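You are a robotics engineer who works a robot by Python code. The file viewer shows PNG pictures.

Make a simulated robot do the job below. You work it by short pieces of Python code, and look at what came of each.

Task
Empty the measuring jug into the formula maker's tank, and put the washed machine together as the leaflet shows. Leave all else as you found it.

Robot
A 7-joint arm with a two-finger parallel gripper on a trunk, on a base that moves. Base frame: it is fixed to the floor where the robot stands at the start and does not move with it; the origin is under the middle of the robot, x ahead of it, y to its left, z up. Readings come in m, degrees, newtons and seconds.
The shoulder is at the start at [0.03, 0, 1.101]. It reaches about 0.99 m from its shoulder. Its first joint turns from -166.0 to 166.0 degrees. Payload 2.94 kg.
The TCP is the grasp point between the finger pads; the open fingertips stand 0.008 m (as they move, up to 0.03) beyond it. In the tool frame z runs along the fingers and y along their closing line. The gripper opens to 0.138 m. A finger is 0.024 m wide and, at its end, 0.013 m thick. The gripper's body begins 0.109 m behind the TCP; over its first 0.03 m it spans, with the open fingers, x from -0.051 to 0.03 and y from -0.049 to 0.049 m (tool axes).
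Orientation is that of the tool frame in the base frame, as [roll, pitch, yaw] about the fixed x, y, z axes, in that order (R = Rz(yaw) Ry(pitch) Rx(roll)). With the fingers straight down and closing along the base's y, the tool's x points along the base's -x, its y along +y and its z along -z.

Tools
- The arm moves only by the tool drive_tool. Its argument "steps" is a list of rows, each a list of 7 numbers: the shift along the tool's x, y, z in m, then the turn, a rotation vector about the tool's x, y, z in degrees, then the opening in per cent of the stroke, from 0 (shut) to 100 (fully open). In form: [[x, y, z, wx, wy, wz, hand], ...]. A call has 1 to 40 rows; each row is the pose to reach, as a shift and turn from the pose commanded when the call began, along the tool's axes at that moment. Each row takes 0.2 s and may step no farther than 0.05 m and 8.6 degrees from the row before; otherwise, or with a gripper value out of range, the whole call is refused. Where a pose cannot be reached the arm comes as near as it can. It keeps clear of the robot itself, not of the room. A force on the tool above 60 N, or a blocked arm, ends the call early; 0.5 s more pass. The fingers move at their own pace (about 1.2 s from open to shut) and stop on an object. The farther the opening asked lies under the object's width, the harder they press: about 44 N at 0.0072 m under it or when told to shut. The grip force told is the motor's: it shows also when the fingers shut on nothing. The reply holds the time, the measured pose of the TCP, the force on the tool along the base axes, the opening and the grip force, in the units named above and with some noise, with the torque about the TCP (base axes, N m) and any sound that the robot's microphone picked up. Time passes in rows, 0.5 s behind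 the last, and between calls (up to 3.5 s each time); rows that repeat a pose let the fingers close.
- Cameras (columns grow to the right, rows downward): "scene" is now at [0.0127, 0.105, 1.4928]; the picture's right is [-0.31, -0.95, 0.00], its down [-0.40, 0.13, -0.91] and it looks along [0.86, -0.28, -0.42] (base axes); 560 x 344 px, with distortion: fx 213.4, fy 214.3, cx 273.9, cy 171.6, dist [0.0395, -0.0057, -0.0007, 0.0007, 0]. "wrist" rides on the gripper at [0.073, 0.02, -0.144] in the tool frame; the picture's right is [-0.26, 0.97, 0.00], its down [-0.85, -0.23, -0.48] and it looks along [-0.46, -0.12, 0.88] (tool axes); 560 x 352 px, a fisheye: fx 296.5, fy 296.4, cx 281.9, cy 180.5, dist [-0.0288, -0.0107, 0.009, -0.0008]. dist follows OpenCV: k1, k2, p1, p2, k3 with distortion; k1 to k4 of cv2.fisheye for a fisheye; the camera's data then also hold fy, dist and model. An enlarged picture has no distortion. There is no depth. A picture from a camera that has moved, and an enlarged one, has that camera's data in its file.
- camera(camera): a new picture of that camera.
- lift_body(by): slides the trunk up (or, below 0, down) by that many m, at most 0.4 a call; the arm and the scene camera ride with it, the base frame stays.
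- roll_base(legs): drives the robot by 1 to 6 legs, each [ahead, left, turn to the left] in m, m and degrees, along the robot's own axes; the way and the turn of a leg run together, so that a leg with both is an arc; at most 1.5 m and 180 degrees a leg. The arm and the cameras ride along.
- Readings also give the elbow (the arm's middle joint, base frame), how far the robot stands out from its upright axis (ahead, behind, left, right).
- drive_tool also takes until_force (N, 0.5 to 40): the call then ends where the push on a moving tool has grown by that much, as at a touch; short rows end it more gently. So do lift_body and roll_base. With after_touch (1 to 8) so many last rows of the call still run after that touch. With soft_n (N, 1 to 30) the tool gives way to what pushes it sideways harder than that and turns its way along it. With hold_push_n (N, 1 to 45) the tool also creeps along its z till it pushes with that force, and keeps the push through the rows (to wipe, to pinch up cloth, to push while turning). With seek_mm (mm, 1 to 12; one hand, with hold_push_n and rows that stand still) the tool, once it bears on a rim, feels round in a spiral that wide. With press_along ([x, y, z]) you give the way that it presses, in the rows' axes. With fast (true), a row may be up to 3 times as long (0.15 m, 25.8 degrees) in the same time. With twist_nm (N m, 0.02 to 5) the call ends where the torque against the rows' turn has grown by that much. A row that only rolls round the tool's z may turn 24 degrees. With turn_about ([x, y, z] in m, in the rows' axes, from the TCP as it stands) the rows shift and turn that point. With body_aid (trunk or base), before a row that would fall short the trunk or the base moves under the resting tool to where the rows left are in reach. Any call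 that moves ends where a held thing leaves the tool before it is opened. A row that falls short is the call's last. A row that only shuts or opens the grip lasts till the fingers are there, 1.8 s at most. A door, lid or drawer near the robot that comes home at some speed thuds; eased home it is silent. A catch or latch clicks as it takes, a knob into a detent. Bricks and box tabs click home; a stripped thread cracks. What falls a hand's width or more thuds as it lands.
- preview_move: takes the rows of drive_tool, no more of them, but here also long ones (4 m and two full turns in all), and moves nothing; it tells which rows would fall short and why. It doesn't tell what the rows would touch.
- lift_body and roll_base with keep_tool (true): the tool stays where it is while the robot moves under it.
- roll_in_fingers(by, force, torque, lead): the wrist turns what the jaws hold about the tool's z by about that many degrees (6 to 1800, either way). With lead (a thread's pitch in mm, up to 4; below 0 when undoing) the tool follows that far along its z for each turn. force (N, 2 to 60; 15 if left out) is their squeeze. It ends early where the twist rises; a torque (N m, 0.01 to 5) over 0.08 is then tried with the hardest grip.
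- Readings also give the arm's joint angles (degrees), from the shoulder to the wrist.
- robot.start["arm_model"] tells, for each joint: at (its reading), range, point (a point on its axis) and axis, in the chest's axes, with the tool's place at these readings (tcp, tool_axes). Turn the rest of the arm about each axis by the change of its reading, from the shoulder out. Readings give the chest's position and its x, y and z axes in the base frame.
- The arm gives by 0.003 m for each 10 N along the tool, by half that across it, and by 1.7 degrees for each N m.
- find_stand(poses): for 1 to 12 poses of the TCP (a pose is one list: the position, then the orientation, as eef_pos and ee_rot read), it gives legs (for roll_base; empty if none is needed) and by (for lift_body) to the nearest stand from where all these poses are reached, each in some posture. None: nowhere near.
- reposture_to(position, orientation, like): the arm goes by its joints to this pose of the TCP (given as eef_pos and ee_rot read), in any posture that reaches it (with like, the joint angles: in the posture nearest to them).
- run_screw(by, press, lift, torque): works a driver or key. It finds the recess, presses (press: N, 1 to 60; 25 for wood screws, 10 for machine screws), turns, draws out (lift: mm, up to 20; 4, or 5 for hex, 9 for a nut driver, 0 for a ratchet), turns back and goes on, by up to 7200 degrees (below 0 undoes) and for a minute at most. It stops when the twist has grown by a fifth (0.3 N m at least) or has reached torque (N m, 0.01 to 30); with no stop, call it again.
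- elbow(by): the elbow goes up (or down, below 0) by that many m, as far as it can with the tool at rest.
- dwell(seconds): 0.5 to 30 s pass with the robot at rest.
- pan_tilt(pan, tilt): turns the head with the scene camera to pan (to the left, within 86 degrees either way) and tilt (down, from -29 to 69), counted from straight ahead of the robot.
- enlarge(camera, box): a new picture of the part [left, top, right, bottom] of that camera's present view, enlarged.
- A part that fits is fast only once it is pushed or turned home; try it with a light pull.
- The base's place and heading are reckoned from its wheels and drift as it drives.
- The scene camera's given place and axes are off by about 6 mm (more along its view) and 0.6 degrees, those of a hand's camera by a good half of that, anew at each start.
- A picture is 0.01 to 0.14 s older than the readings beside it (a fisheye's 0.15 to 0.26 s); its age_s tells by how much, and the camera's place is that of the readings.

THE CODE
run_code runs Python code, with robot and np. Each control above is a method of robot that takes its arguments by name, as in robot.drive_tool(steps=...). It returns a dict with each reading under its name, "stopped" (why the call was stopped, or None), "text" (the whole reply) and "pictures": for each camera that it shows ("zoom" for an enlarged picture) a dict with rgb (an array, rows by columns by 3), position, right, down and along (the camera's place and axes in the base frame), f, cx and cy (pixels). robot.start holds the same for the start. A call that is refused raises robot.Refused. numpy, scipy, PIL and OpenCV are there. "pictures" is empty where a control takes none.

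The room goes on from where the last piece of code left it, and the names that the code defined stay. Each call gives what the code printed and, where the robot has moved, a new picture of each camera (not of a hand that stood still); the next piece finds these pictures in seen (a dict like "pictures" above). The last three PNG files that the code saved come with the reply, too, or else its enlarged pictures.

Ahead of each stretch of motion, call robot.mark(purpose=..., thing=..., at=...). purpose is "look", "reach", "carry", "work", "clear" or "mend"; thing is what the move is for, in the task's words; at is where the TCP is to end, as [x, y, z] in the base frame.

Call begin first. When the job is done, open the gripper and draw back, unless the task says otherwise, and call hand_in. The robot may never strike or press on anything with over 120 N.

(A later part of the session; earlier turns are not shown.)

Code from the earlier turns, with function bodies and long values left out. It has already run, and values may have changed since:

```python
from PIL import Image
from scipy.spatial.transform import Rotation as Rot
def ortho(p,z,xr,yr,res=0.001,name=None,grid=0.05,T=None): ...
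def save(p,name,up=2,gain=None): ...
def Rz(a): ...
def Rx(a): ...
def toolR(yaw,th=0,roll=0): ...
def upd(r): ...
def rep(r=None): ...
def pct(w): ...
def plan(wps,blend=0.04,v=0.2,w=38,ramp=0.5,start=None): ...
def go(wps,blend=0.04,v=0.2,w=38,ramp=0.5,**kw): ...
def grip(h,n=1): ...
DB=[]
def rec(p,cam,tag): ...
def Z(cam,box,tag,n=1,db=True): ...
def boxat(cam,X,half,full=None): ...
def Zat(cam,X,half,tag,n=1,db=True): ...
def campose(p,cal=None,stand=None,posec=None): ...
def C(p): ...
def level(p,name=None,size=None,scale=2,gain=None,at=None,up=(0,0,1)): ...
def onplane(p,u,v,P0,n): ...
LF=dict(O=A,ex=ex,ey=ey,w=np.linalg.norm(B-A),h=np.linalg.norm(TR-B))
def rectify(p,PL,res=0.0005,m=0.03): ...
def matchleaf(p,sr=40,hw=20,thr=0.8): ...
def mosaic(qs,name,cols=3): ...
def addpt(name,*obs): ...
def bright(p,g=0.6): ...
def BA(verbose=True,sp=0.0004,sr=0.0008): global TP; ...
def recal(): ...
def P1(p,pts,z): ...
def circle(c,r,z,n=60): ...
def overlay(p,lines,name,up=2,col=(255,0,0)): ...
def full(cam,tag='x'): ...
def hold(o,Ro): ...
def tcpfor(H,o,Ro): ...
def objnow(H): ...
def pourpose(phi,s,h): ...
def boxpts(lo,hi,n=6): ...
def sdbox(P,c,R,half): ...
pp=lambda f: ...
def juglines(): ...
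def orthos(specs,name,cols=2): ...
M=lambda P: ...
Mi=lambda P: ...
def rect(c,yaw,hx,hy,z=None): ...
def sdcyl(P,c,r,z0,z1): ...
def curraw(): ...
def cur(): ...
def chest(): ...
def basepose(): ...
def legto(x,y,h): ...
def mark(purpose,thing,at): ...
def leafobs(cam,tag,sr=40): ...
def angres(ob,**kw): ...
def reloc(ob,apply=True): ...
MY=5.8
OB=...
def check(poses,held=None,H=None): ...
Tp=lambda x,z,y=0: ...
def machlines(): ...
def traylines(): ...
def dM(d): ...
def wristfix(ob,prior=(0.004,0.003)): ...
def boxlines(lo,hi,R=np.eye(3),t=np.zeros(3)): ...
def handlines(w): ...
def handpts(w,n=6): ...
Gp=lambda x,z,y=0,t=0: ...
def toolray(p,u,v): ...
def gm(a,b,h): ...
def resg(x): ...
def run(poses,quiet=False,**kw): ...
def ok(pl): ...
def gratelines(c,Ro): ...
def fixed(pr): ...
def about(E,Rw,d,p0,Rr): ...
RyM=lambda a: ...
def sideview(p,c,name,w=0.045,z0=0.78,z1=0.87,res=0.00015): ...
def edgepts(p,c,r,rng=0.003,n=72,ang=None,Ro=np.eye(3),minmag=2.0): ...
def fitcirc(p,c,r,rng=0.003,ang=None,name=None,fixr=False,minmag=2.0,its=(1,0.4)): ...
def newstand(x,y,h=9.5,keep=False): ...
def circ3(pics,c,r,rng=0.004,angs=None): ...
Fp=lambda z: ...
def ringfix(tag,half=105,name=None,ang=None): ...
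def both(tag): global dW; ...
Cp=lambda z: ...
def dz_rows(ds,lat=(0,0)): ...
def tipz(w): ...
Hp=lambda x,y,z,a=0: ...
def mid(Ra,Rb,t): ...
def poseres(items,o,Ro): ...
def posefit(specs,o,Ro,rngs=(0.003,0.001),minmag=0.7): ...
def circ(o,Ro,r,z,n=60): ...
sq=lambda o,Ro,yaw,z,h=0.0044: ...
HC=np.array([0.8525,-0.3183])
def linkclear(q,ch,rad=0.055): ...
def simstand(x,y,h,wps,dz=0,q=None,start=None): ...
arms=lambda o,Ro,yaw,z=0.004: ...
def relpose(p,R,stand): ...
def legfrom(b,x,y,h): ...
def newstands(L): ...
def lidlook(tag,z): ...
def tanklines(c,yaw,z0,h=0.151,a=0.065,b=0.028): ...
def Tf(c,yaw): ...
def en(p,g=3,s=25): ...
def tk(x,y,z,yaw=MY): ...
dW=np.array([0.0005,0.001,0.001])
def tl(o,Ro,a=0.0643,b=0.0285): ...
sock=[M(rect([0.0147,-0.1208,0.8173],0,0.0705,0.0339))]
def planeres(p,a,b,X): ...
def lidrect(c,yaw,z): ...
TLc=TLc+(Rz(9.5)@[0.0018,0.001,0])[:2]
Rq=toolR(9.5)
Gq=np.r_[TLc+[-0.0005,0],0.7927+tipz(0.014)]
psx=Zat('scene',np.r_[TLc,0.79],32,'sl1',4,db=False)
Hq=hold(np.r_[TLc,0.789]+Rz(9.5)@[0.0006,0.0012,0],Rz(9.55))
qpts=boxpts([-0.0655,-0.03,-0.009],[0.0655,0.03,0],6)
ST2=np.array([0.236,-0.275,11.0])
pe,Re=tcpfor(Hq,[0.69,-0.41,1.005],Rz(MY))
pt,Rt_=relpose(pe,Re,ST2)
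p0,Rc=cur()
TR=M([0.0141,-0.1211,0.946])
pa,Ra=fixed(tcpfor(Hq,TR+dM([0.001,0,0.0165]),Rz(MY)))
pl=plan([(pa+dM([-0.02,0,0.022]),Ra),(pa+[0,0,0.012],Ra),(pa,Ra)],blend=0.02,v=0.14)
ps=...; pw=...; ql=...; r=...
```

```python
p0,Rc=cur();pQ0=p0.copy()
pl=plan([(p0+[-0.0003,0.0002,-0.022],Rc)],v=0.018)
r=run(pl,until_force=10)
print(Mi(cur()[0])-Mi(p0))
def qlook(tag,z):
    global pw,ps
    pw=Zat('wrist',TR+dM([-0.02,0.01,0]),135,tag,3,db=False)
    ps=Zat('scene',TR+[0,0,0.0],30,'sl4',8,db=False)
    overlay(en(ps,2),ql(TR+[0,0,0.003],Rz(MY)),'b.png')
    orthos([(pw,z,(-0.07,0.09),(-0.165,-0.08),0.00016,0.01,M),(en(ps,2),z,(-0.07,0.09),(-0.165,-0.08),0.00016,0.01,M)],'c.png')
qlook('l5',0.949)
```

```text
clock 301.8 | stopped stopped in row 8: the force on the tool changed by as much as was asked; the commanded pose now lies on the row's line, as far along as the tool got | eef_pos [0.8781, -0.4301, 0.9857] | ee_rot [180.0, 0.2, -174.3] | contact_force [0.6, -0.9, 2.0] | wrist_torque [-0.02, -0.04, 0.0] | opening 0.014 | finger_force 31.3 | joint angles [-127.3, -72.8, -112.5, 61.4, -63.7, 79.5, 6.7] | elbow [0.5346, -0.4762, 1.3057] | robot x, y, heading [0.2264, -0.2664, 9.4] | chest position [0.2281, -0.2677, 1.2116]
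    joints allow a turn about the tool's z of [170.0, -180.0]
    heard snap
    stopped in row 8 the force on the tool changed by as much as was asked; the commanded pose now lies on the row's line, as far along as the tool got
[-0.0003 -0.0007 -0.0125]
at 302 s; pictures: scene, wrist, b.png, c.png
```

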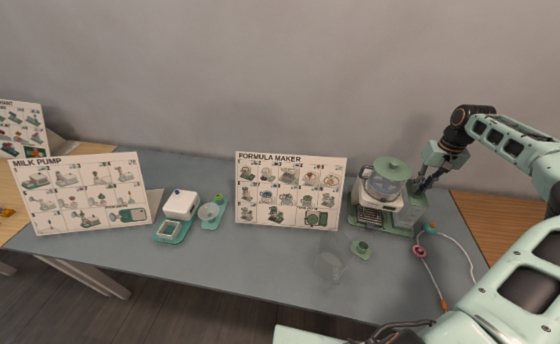

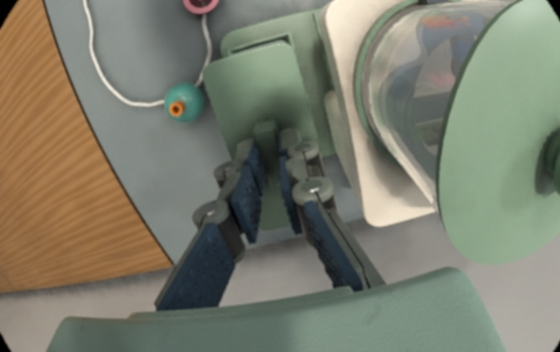

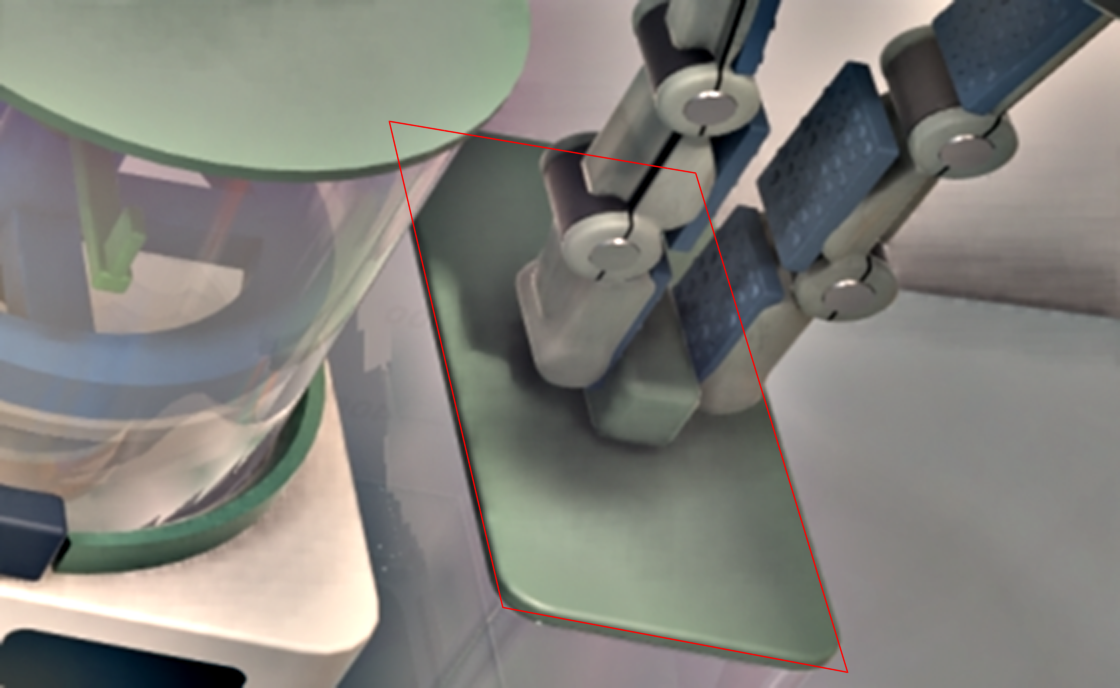

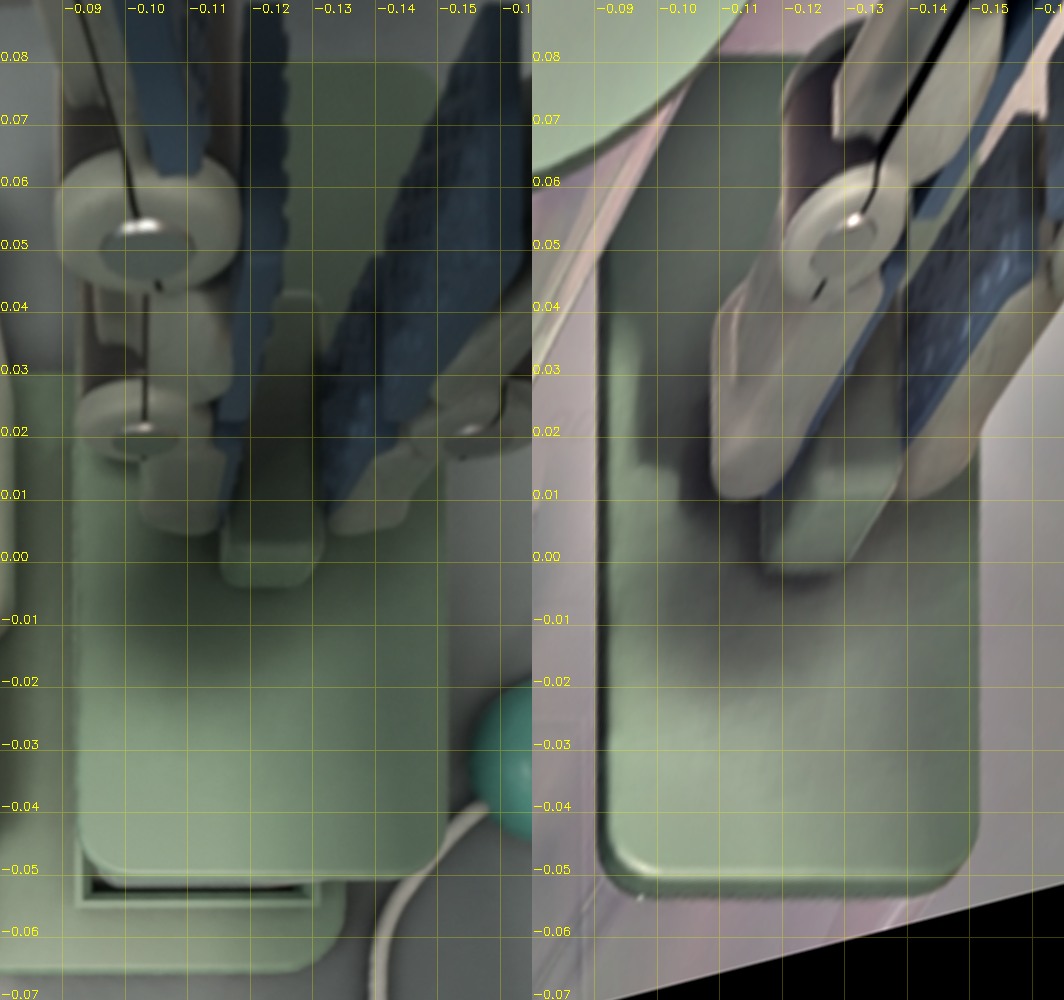

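```python
p0,Rc=cur()
mark('work','tank lid',p0)
r=upd(robot.drive_tool(steps=[[0,0,-d,0,0,0,0] for d in (0.0008,0.0016,0.0024,0.003,0.003,0.003)],until_force=5));rep(r)
print(cur()[0]-p0)
qlook('l6',0.949)
```

```text
clock 303.2 | stopped None | eef_pos [0.878, -0.4292, 0.9887] | ee_rot [180.0, 0.1, -174.2] | contact_force [0.7, -0.4, -3.8] | wrist_torque [0.01, -0.03, 0.04] | opening 0.014 | finger_force 31.4 | joint angles [-127.3, -72.5, -112.4, 61.7, -63.6, 79.7, 6.9] | elbow [0.5311, -0.477, 1.3073] | robot x, y, heading [0.2264, -0.2664, 9.4] | chest position [0.2286, -0.2678, 1.2117]
    mean force [-0.13, -0.06, -4.2]
    joints allow a turn about the tool's z of [170.0, -180.0]
[-0.0001  0.0009  0.003 ]
at 303 s; pictures: scene, wrist, b.png, c.png
```

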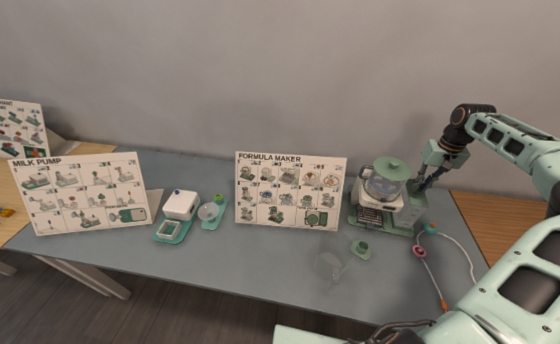

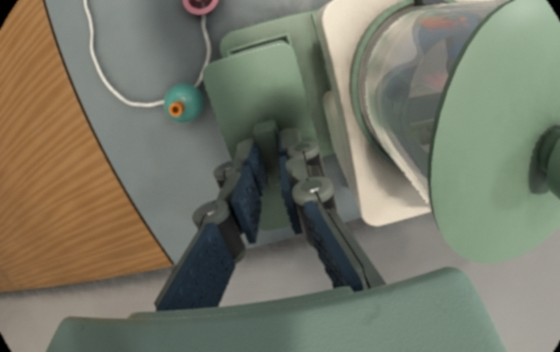

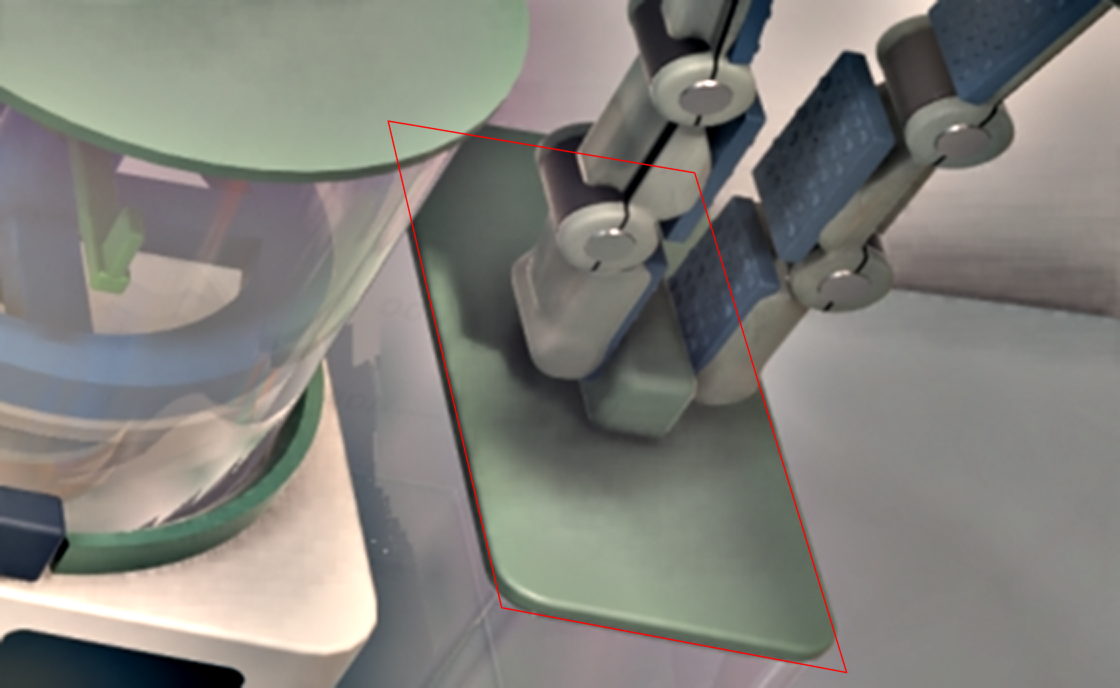

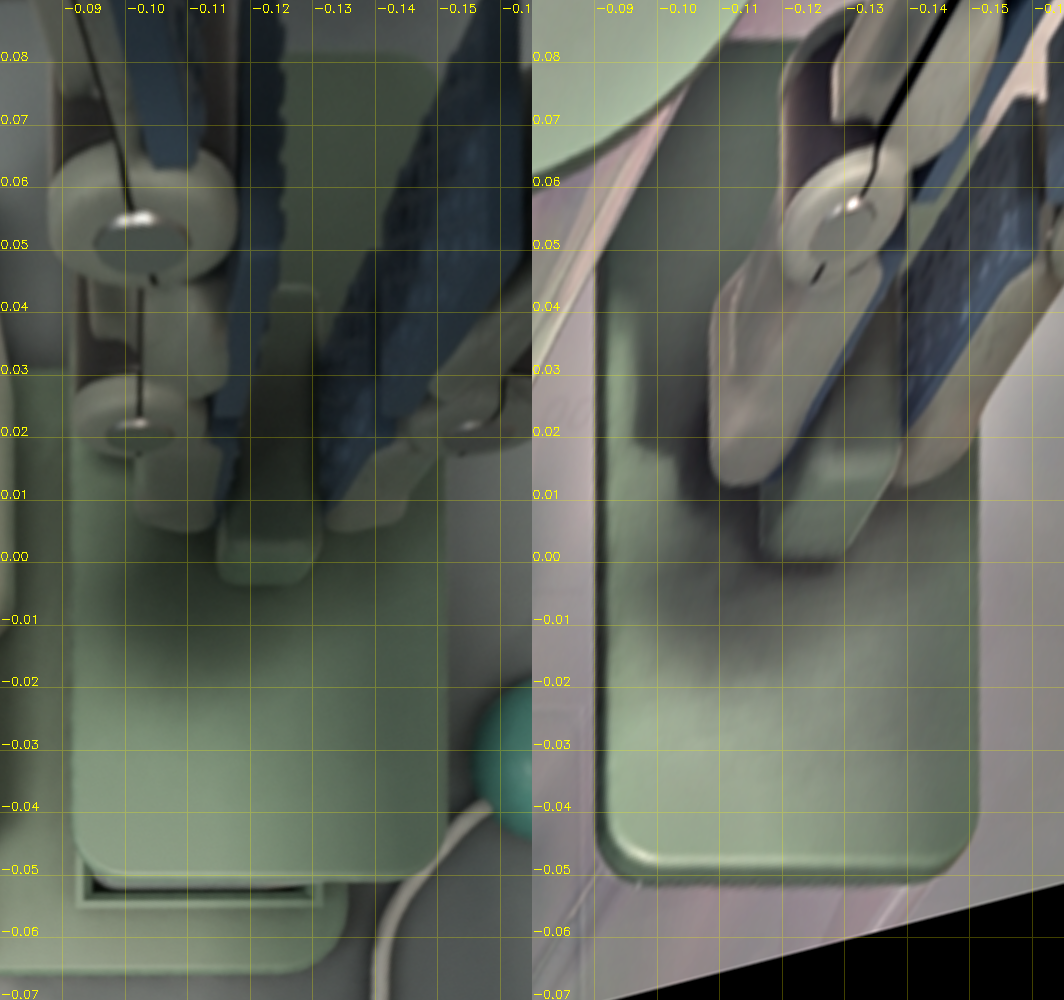

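```python
p0,Rc=cur()
r=go([(p0+[0,0,-0.010],Rc)],v=0.015,until_force=14)
print(cur()[0]-p0)
assert r['contact_force'][2]>-1.5
p1,Rc=cur()
top=np.array([0.62,-0.50,1.09])
mark('clear','tank lid',top)
r=grip(pct(0.03))
p1,Rc=cur()
pl=plan([(p1+[0,0,0.035],Rc),(p1+dM([-0.08,-0.015,0.06]),Rc,pct(0.04)),(top,toolR(0),pct(0.08))],blend=0.02,v=0.16);check(pl)
if ok(pl): r=run(pl)
wristfix(leafobs('scene','sfin'))
ps=Zat('scene',M([0,-0.04,0.93]),62,'sfin',8,db=False);save(ps,'a.png')
ps2=Zat('scene',TR+[0,0,0.0],30,'sfin',8,db=False);overlay(en(ps2,2),ql(TR+[0,0,0.003],Rz(MY))+[circle(HC,0.06,1.0563)],'b.png')
pl_=Zat('scene',LF['O']+0.6*LF['w']*LF['ex']+0.2*LF['h']*LF['ey'],45,'sfin',6,db=False);save(pl_,'c.png')
```

```text
clock 304.6 | stopped None | eef_pos [0.8771, -0.4291, 0.9849] | ee_rot [180.0, 0.2, -174.2] | contact_force [-0.5, -1.4, 10.1] | wrist_torque [0.05, 0.13, 0.05] | opening 0.014 | finger_force 31.4 | joint angles [-127.4, -72.9, -112.6, 61.4, -63.8, 79.5, 6.9] | elbow [0.5287, -0.4741, 1.3042] | robot x, y, heading [0.2264, -0.2665, 9.4] | chest position [0.2253, -0.2661, 1.2127]
    joints allow a turn about the tool's z of [170.0, -180.0]
[-0.0009  0.0001 -0.0038]
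clock 306.1 | stopped None | eef_pos [0.8775, -0.429, 0.9849] | ee_rot [180.0, 0.2, -174.2] | contact_force [-1.1, -0.5, 0.5] | wrist_torque [-0.01, -0.04, 0.01] | opening 0.03 | finger_force 0.0 | joint angles [-127.4, -72.8, -112.5, 61.6, -63.7, 79.5, 6.9] | elbow [0.532, -0.4788, 1.3064] | robot x, y, heading [0.2264, -0.2664, 9.4] | chest position [0.2271, -0.2669, 1.2125]
    mean force [-0.58, -0.17, 0.0]
    joints allow a turn about the tool's z of [170.0, -180.0]
13 rows {('hand', 'head'): (0.0252, 0), ('hand', 'hopper'): (0.0193, 1), ('hand', 'tank'): (0.0138, 0)}
wrist dist 0.454..0.645 every row is in reach
clock 309.0 | stopped None | eef_pos [0.6165, -0.4934, 1.0832] | ee_rot [180.0, -0.2, -179.7] | contact_force [-0.3, -0.6, 0.1] | wrist_torque [-0.02, 0.02, 0.01] | opening 0.0785 | finger_force 0.0 | joint angles [-78.3, -50.8, -94.1, 112.1, -53.7, 73.3, 12.8] | elbow [0.2834, -0.5443, 1.4399] | robot x, y, heading [0.2264, -0.2664, 9.4] | chest position [0.2271, -0.2669, 1.2124]
    joints allow a turn about the tool's z of [190.0, -200.0]
n 70 cam [-0.6 -0.4 -0.3] [ 0.05 -0.04 -0.03] true-minus-read at tcp mm [-0.4 -0.2 -0.3] rms 0.31
at 309 s; pictures: scene, wrist, a.png, b.png, c.png
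```

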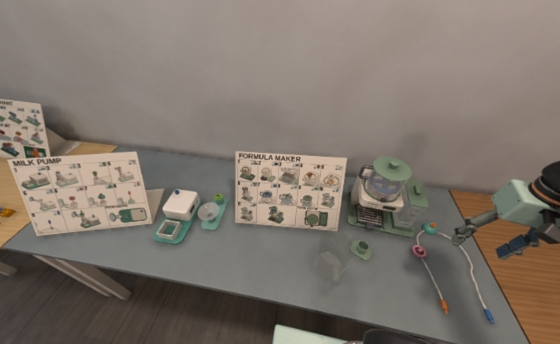

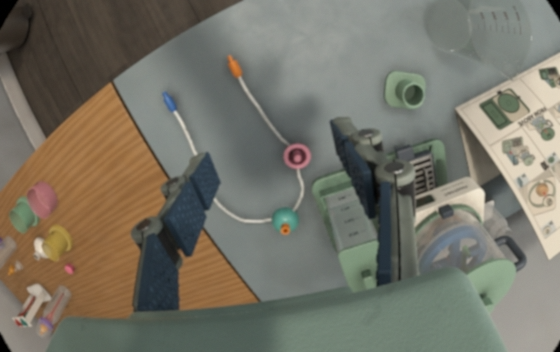

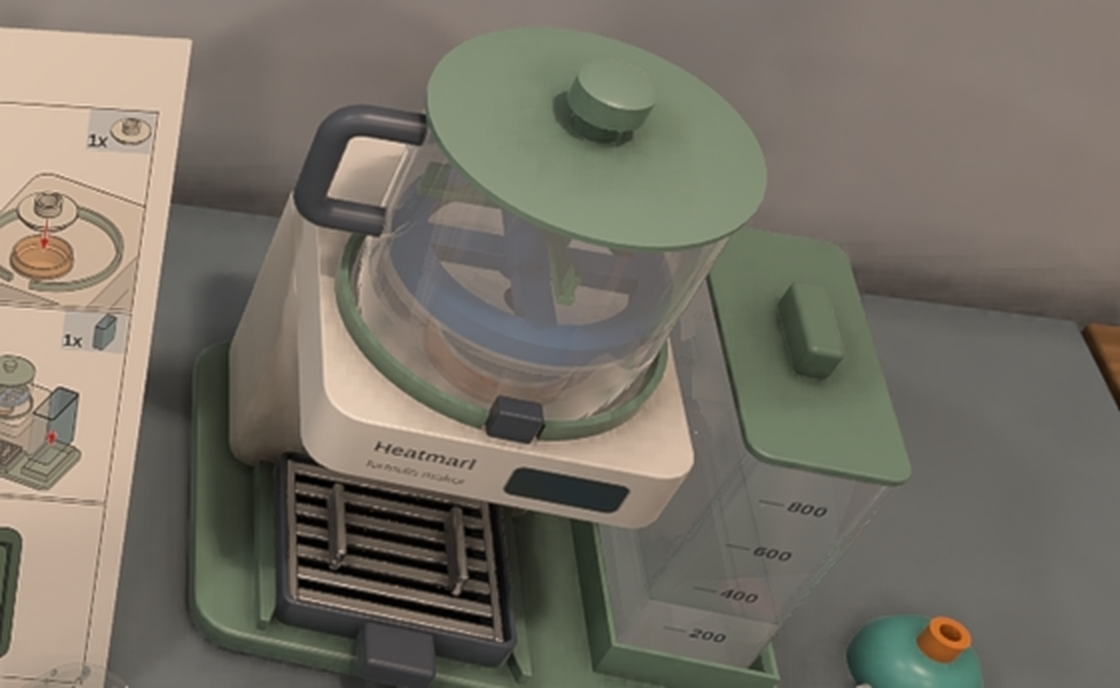

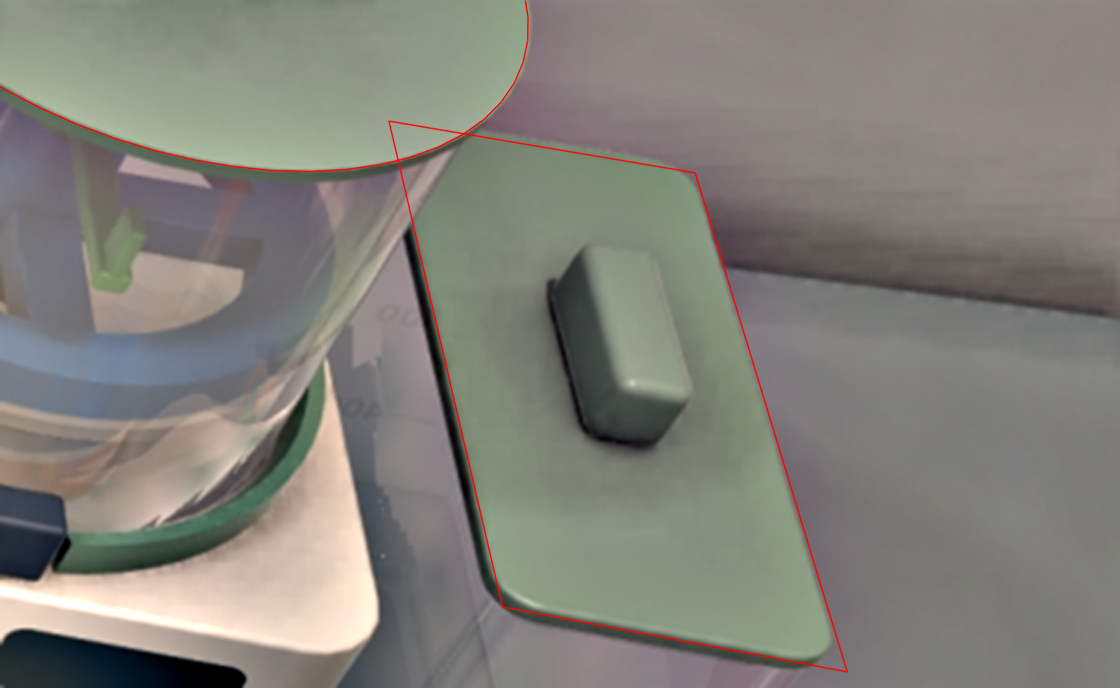

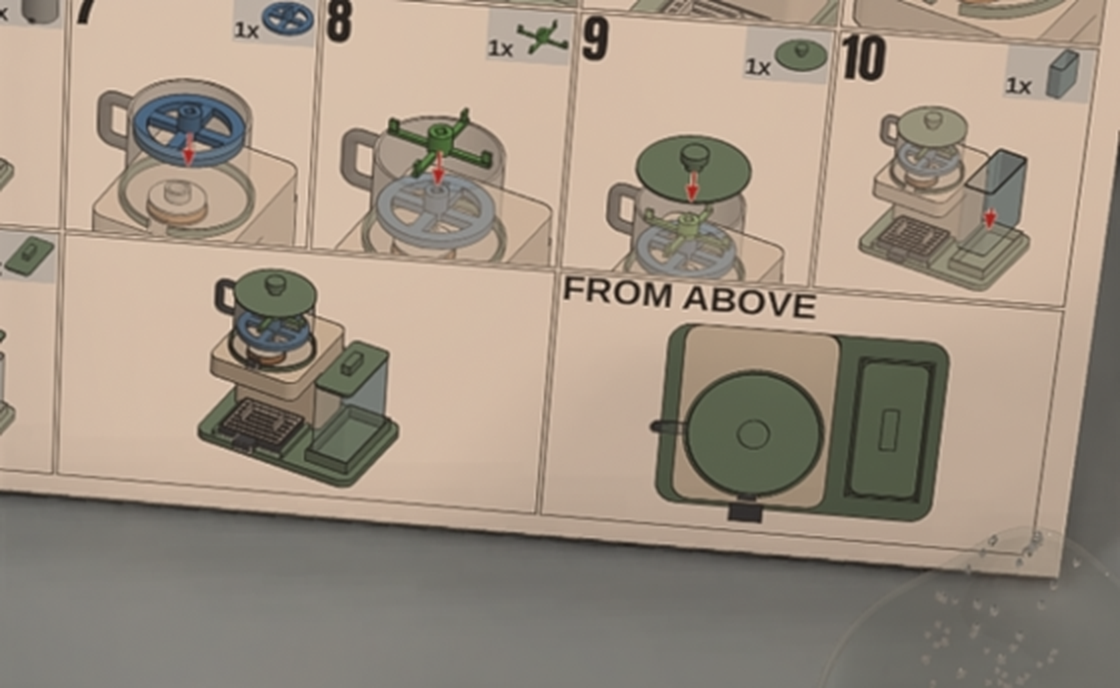

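```python
s0=[d for d in DB if d['tag']=='s0']
print([(round(d['f']),) for d in s0])
def stitch(pics,z,xr,yr,res):
    out=None
    for p in sorted(pics,key=lambda d:d['f']):
        C(p);im=ortho(p,z,xr,yr,res,None,0);q=dict(p);q['rgb']=np.full_like(p['rgb'],255);m=ortho(q,z,xr,yr,res,None,0)[...,0]>254
        if out is None: out=im
        else: out[m]=im[m]
    return out
now=[Z('scene',b,'sfin',3,db=False) for b in ([10,130,210,290],[130,130,330,300],[280,140,420,310],[380,150,540,335])]
A=stitch([d for d in DB if d['cam']=='scene' and d['tag'] in('s0','s1')],0.785,(0.3,1.05),(-0.8,0.95),0.0015);B=stitch(now,0.785,(0.3,1.05),(-0.8,0.95),0.0015)
Image.fromarray(np.clip(np.vstack([A,B])*1.3,0,255).astype(np.uint8)).save('a.png')
pj=Zat('scene',[0.54,-0.11,0.80],62,'sfin',8,db=False);save(pj,'b.png',gain=2.5)
pt=Zat('scene',M([-0.05,-0.05,0.81]),36,'sfin',8,db=False);save(pt,'c.png',gain=1.5)
```

```text
[(1367,), (2115,), (2313,), (1310,), (1260,), (1680,), (2318,), (1490,), (2274,), (1948,), (1994,), (1994,), (1998,), (1995,), (2008,), (1714,)]
at 309 s; pictures: a.png, b.png, c.png
```

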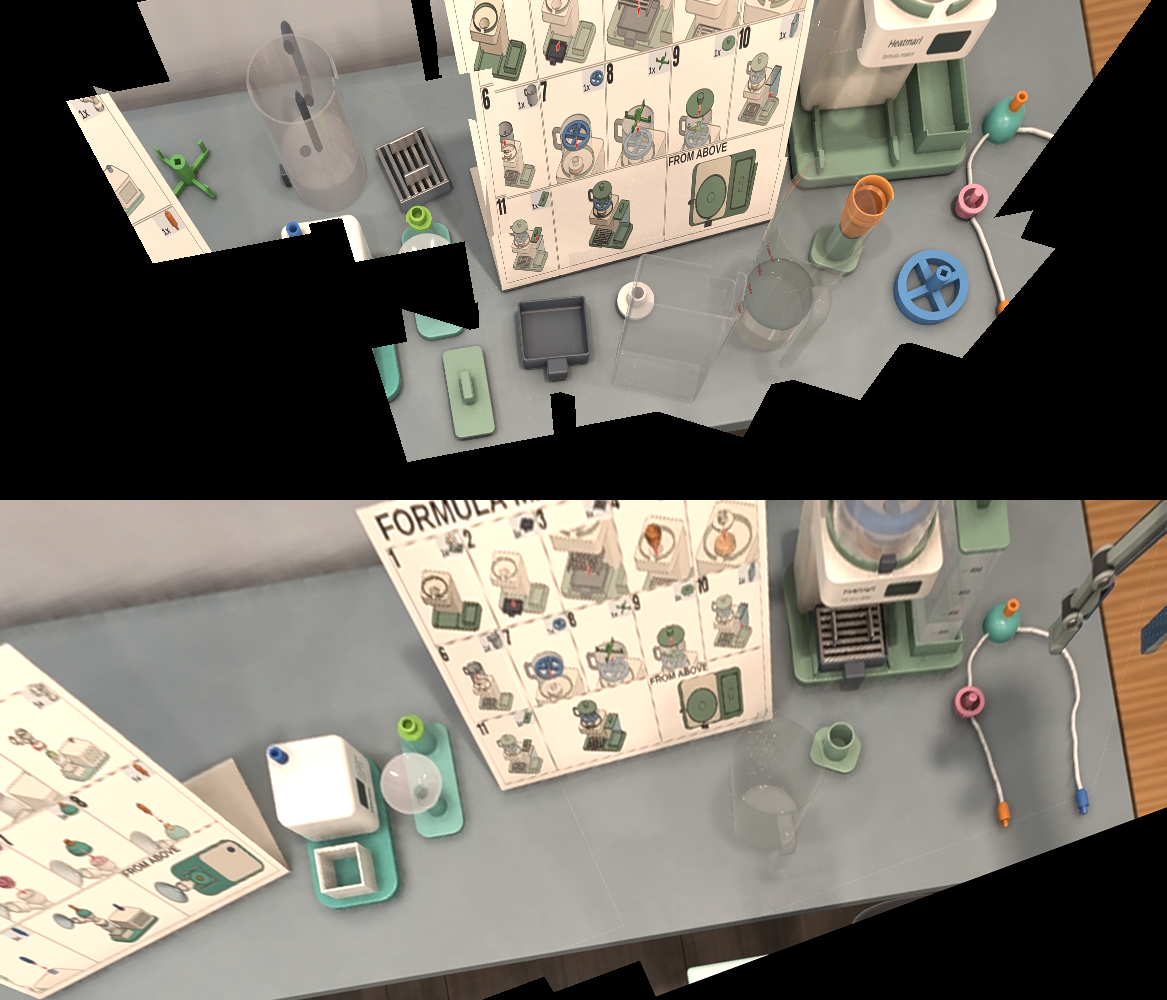

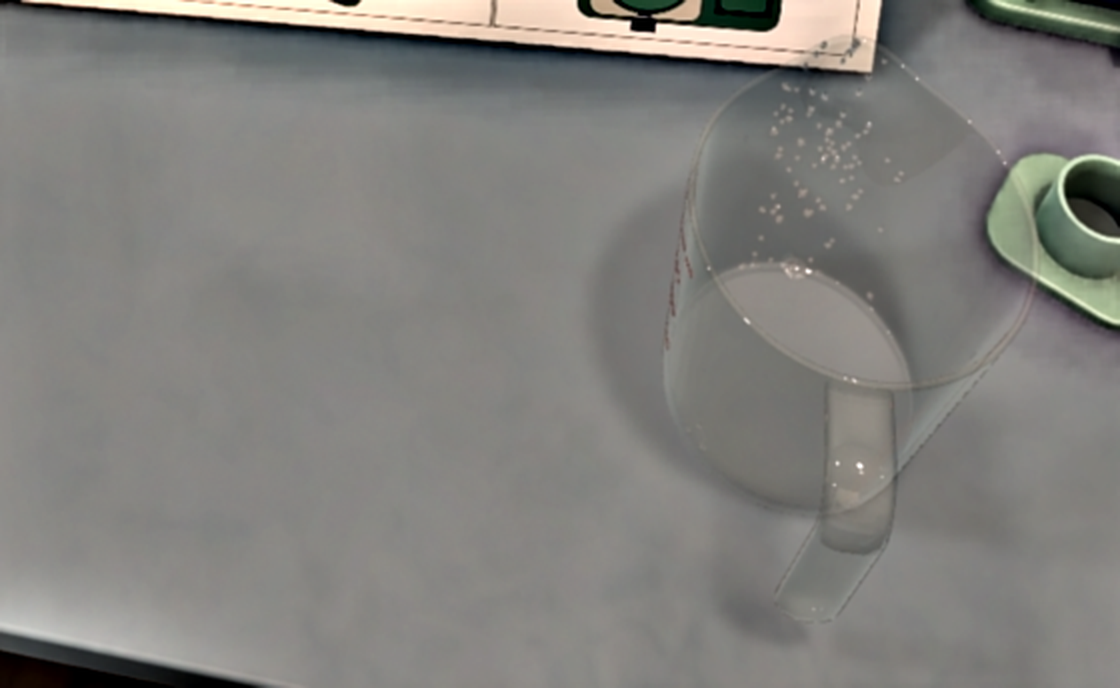

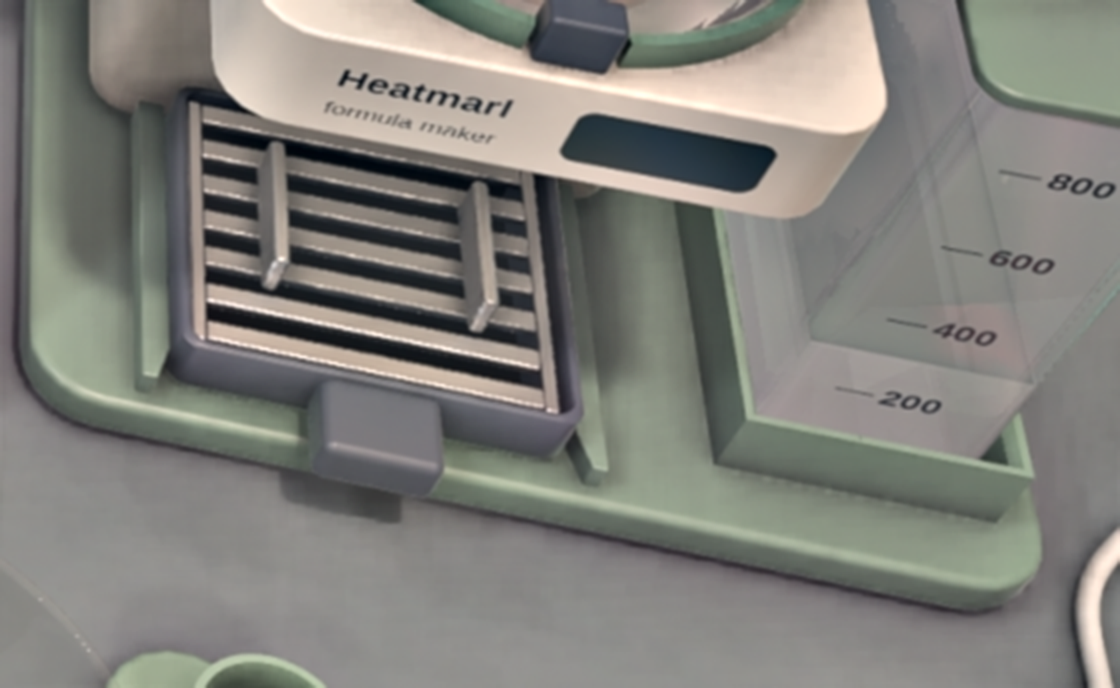

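Request:
hand_in()

```text
Handed in.
```

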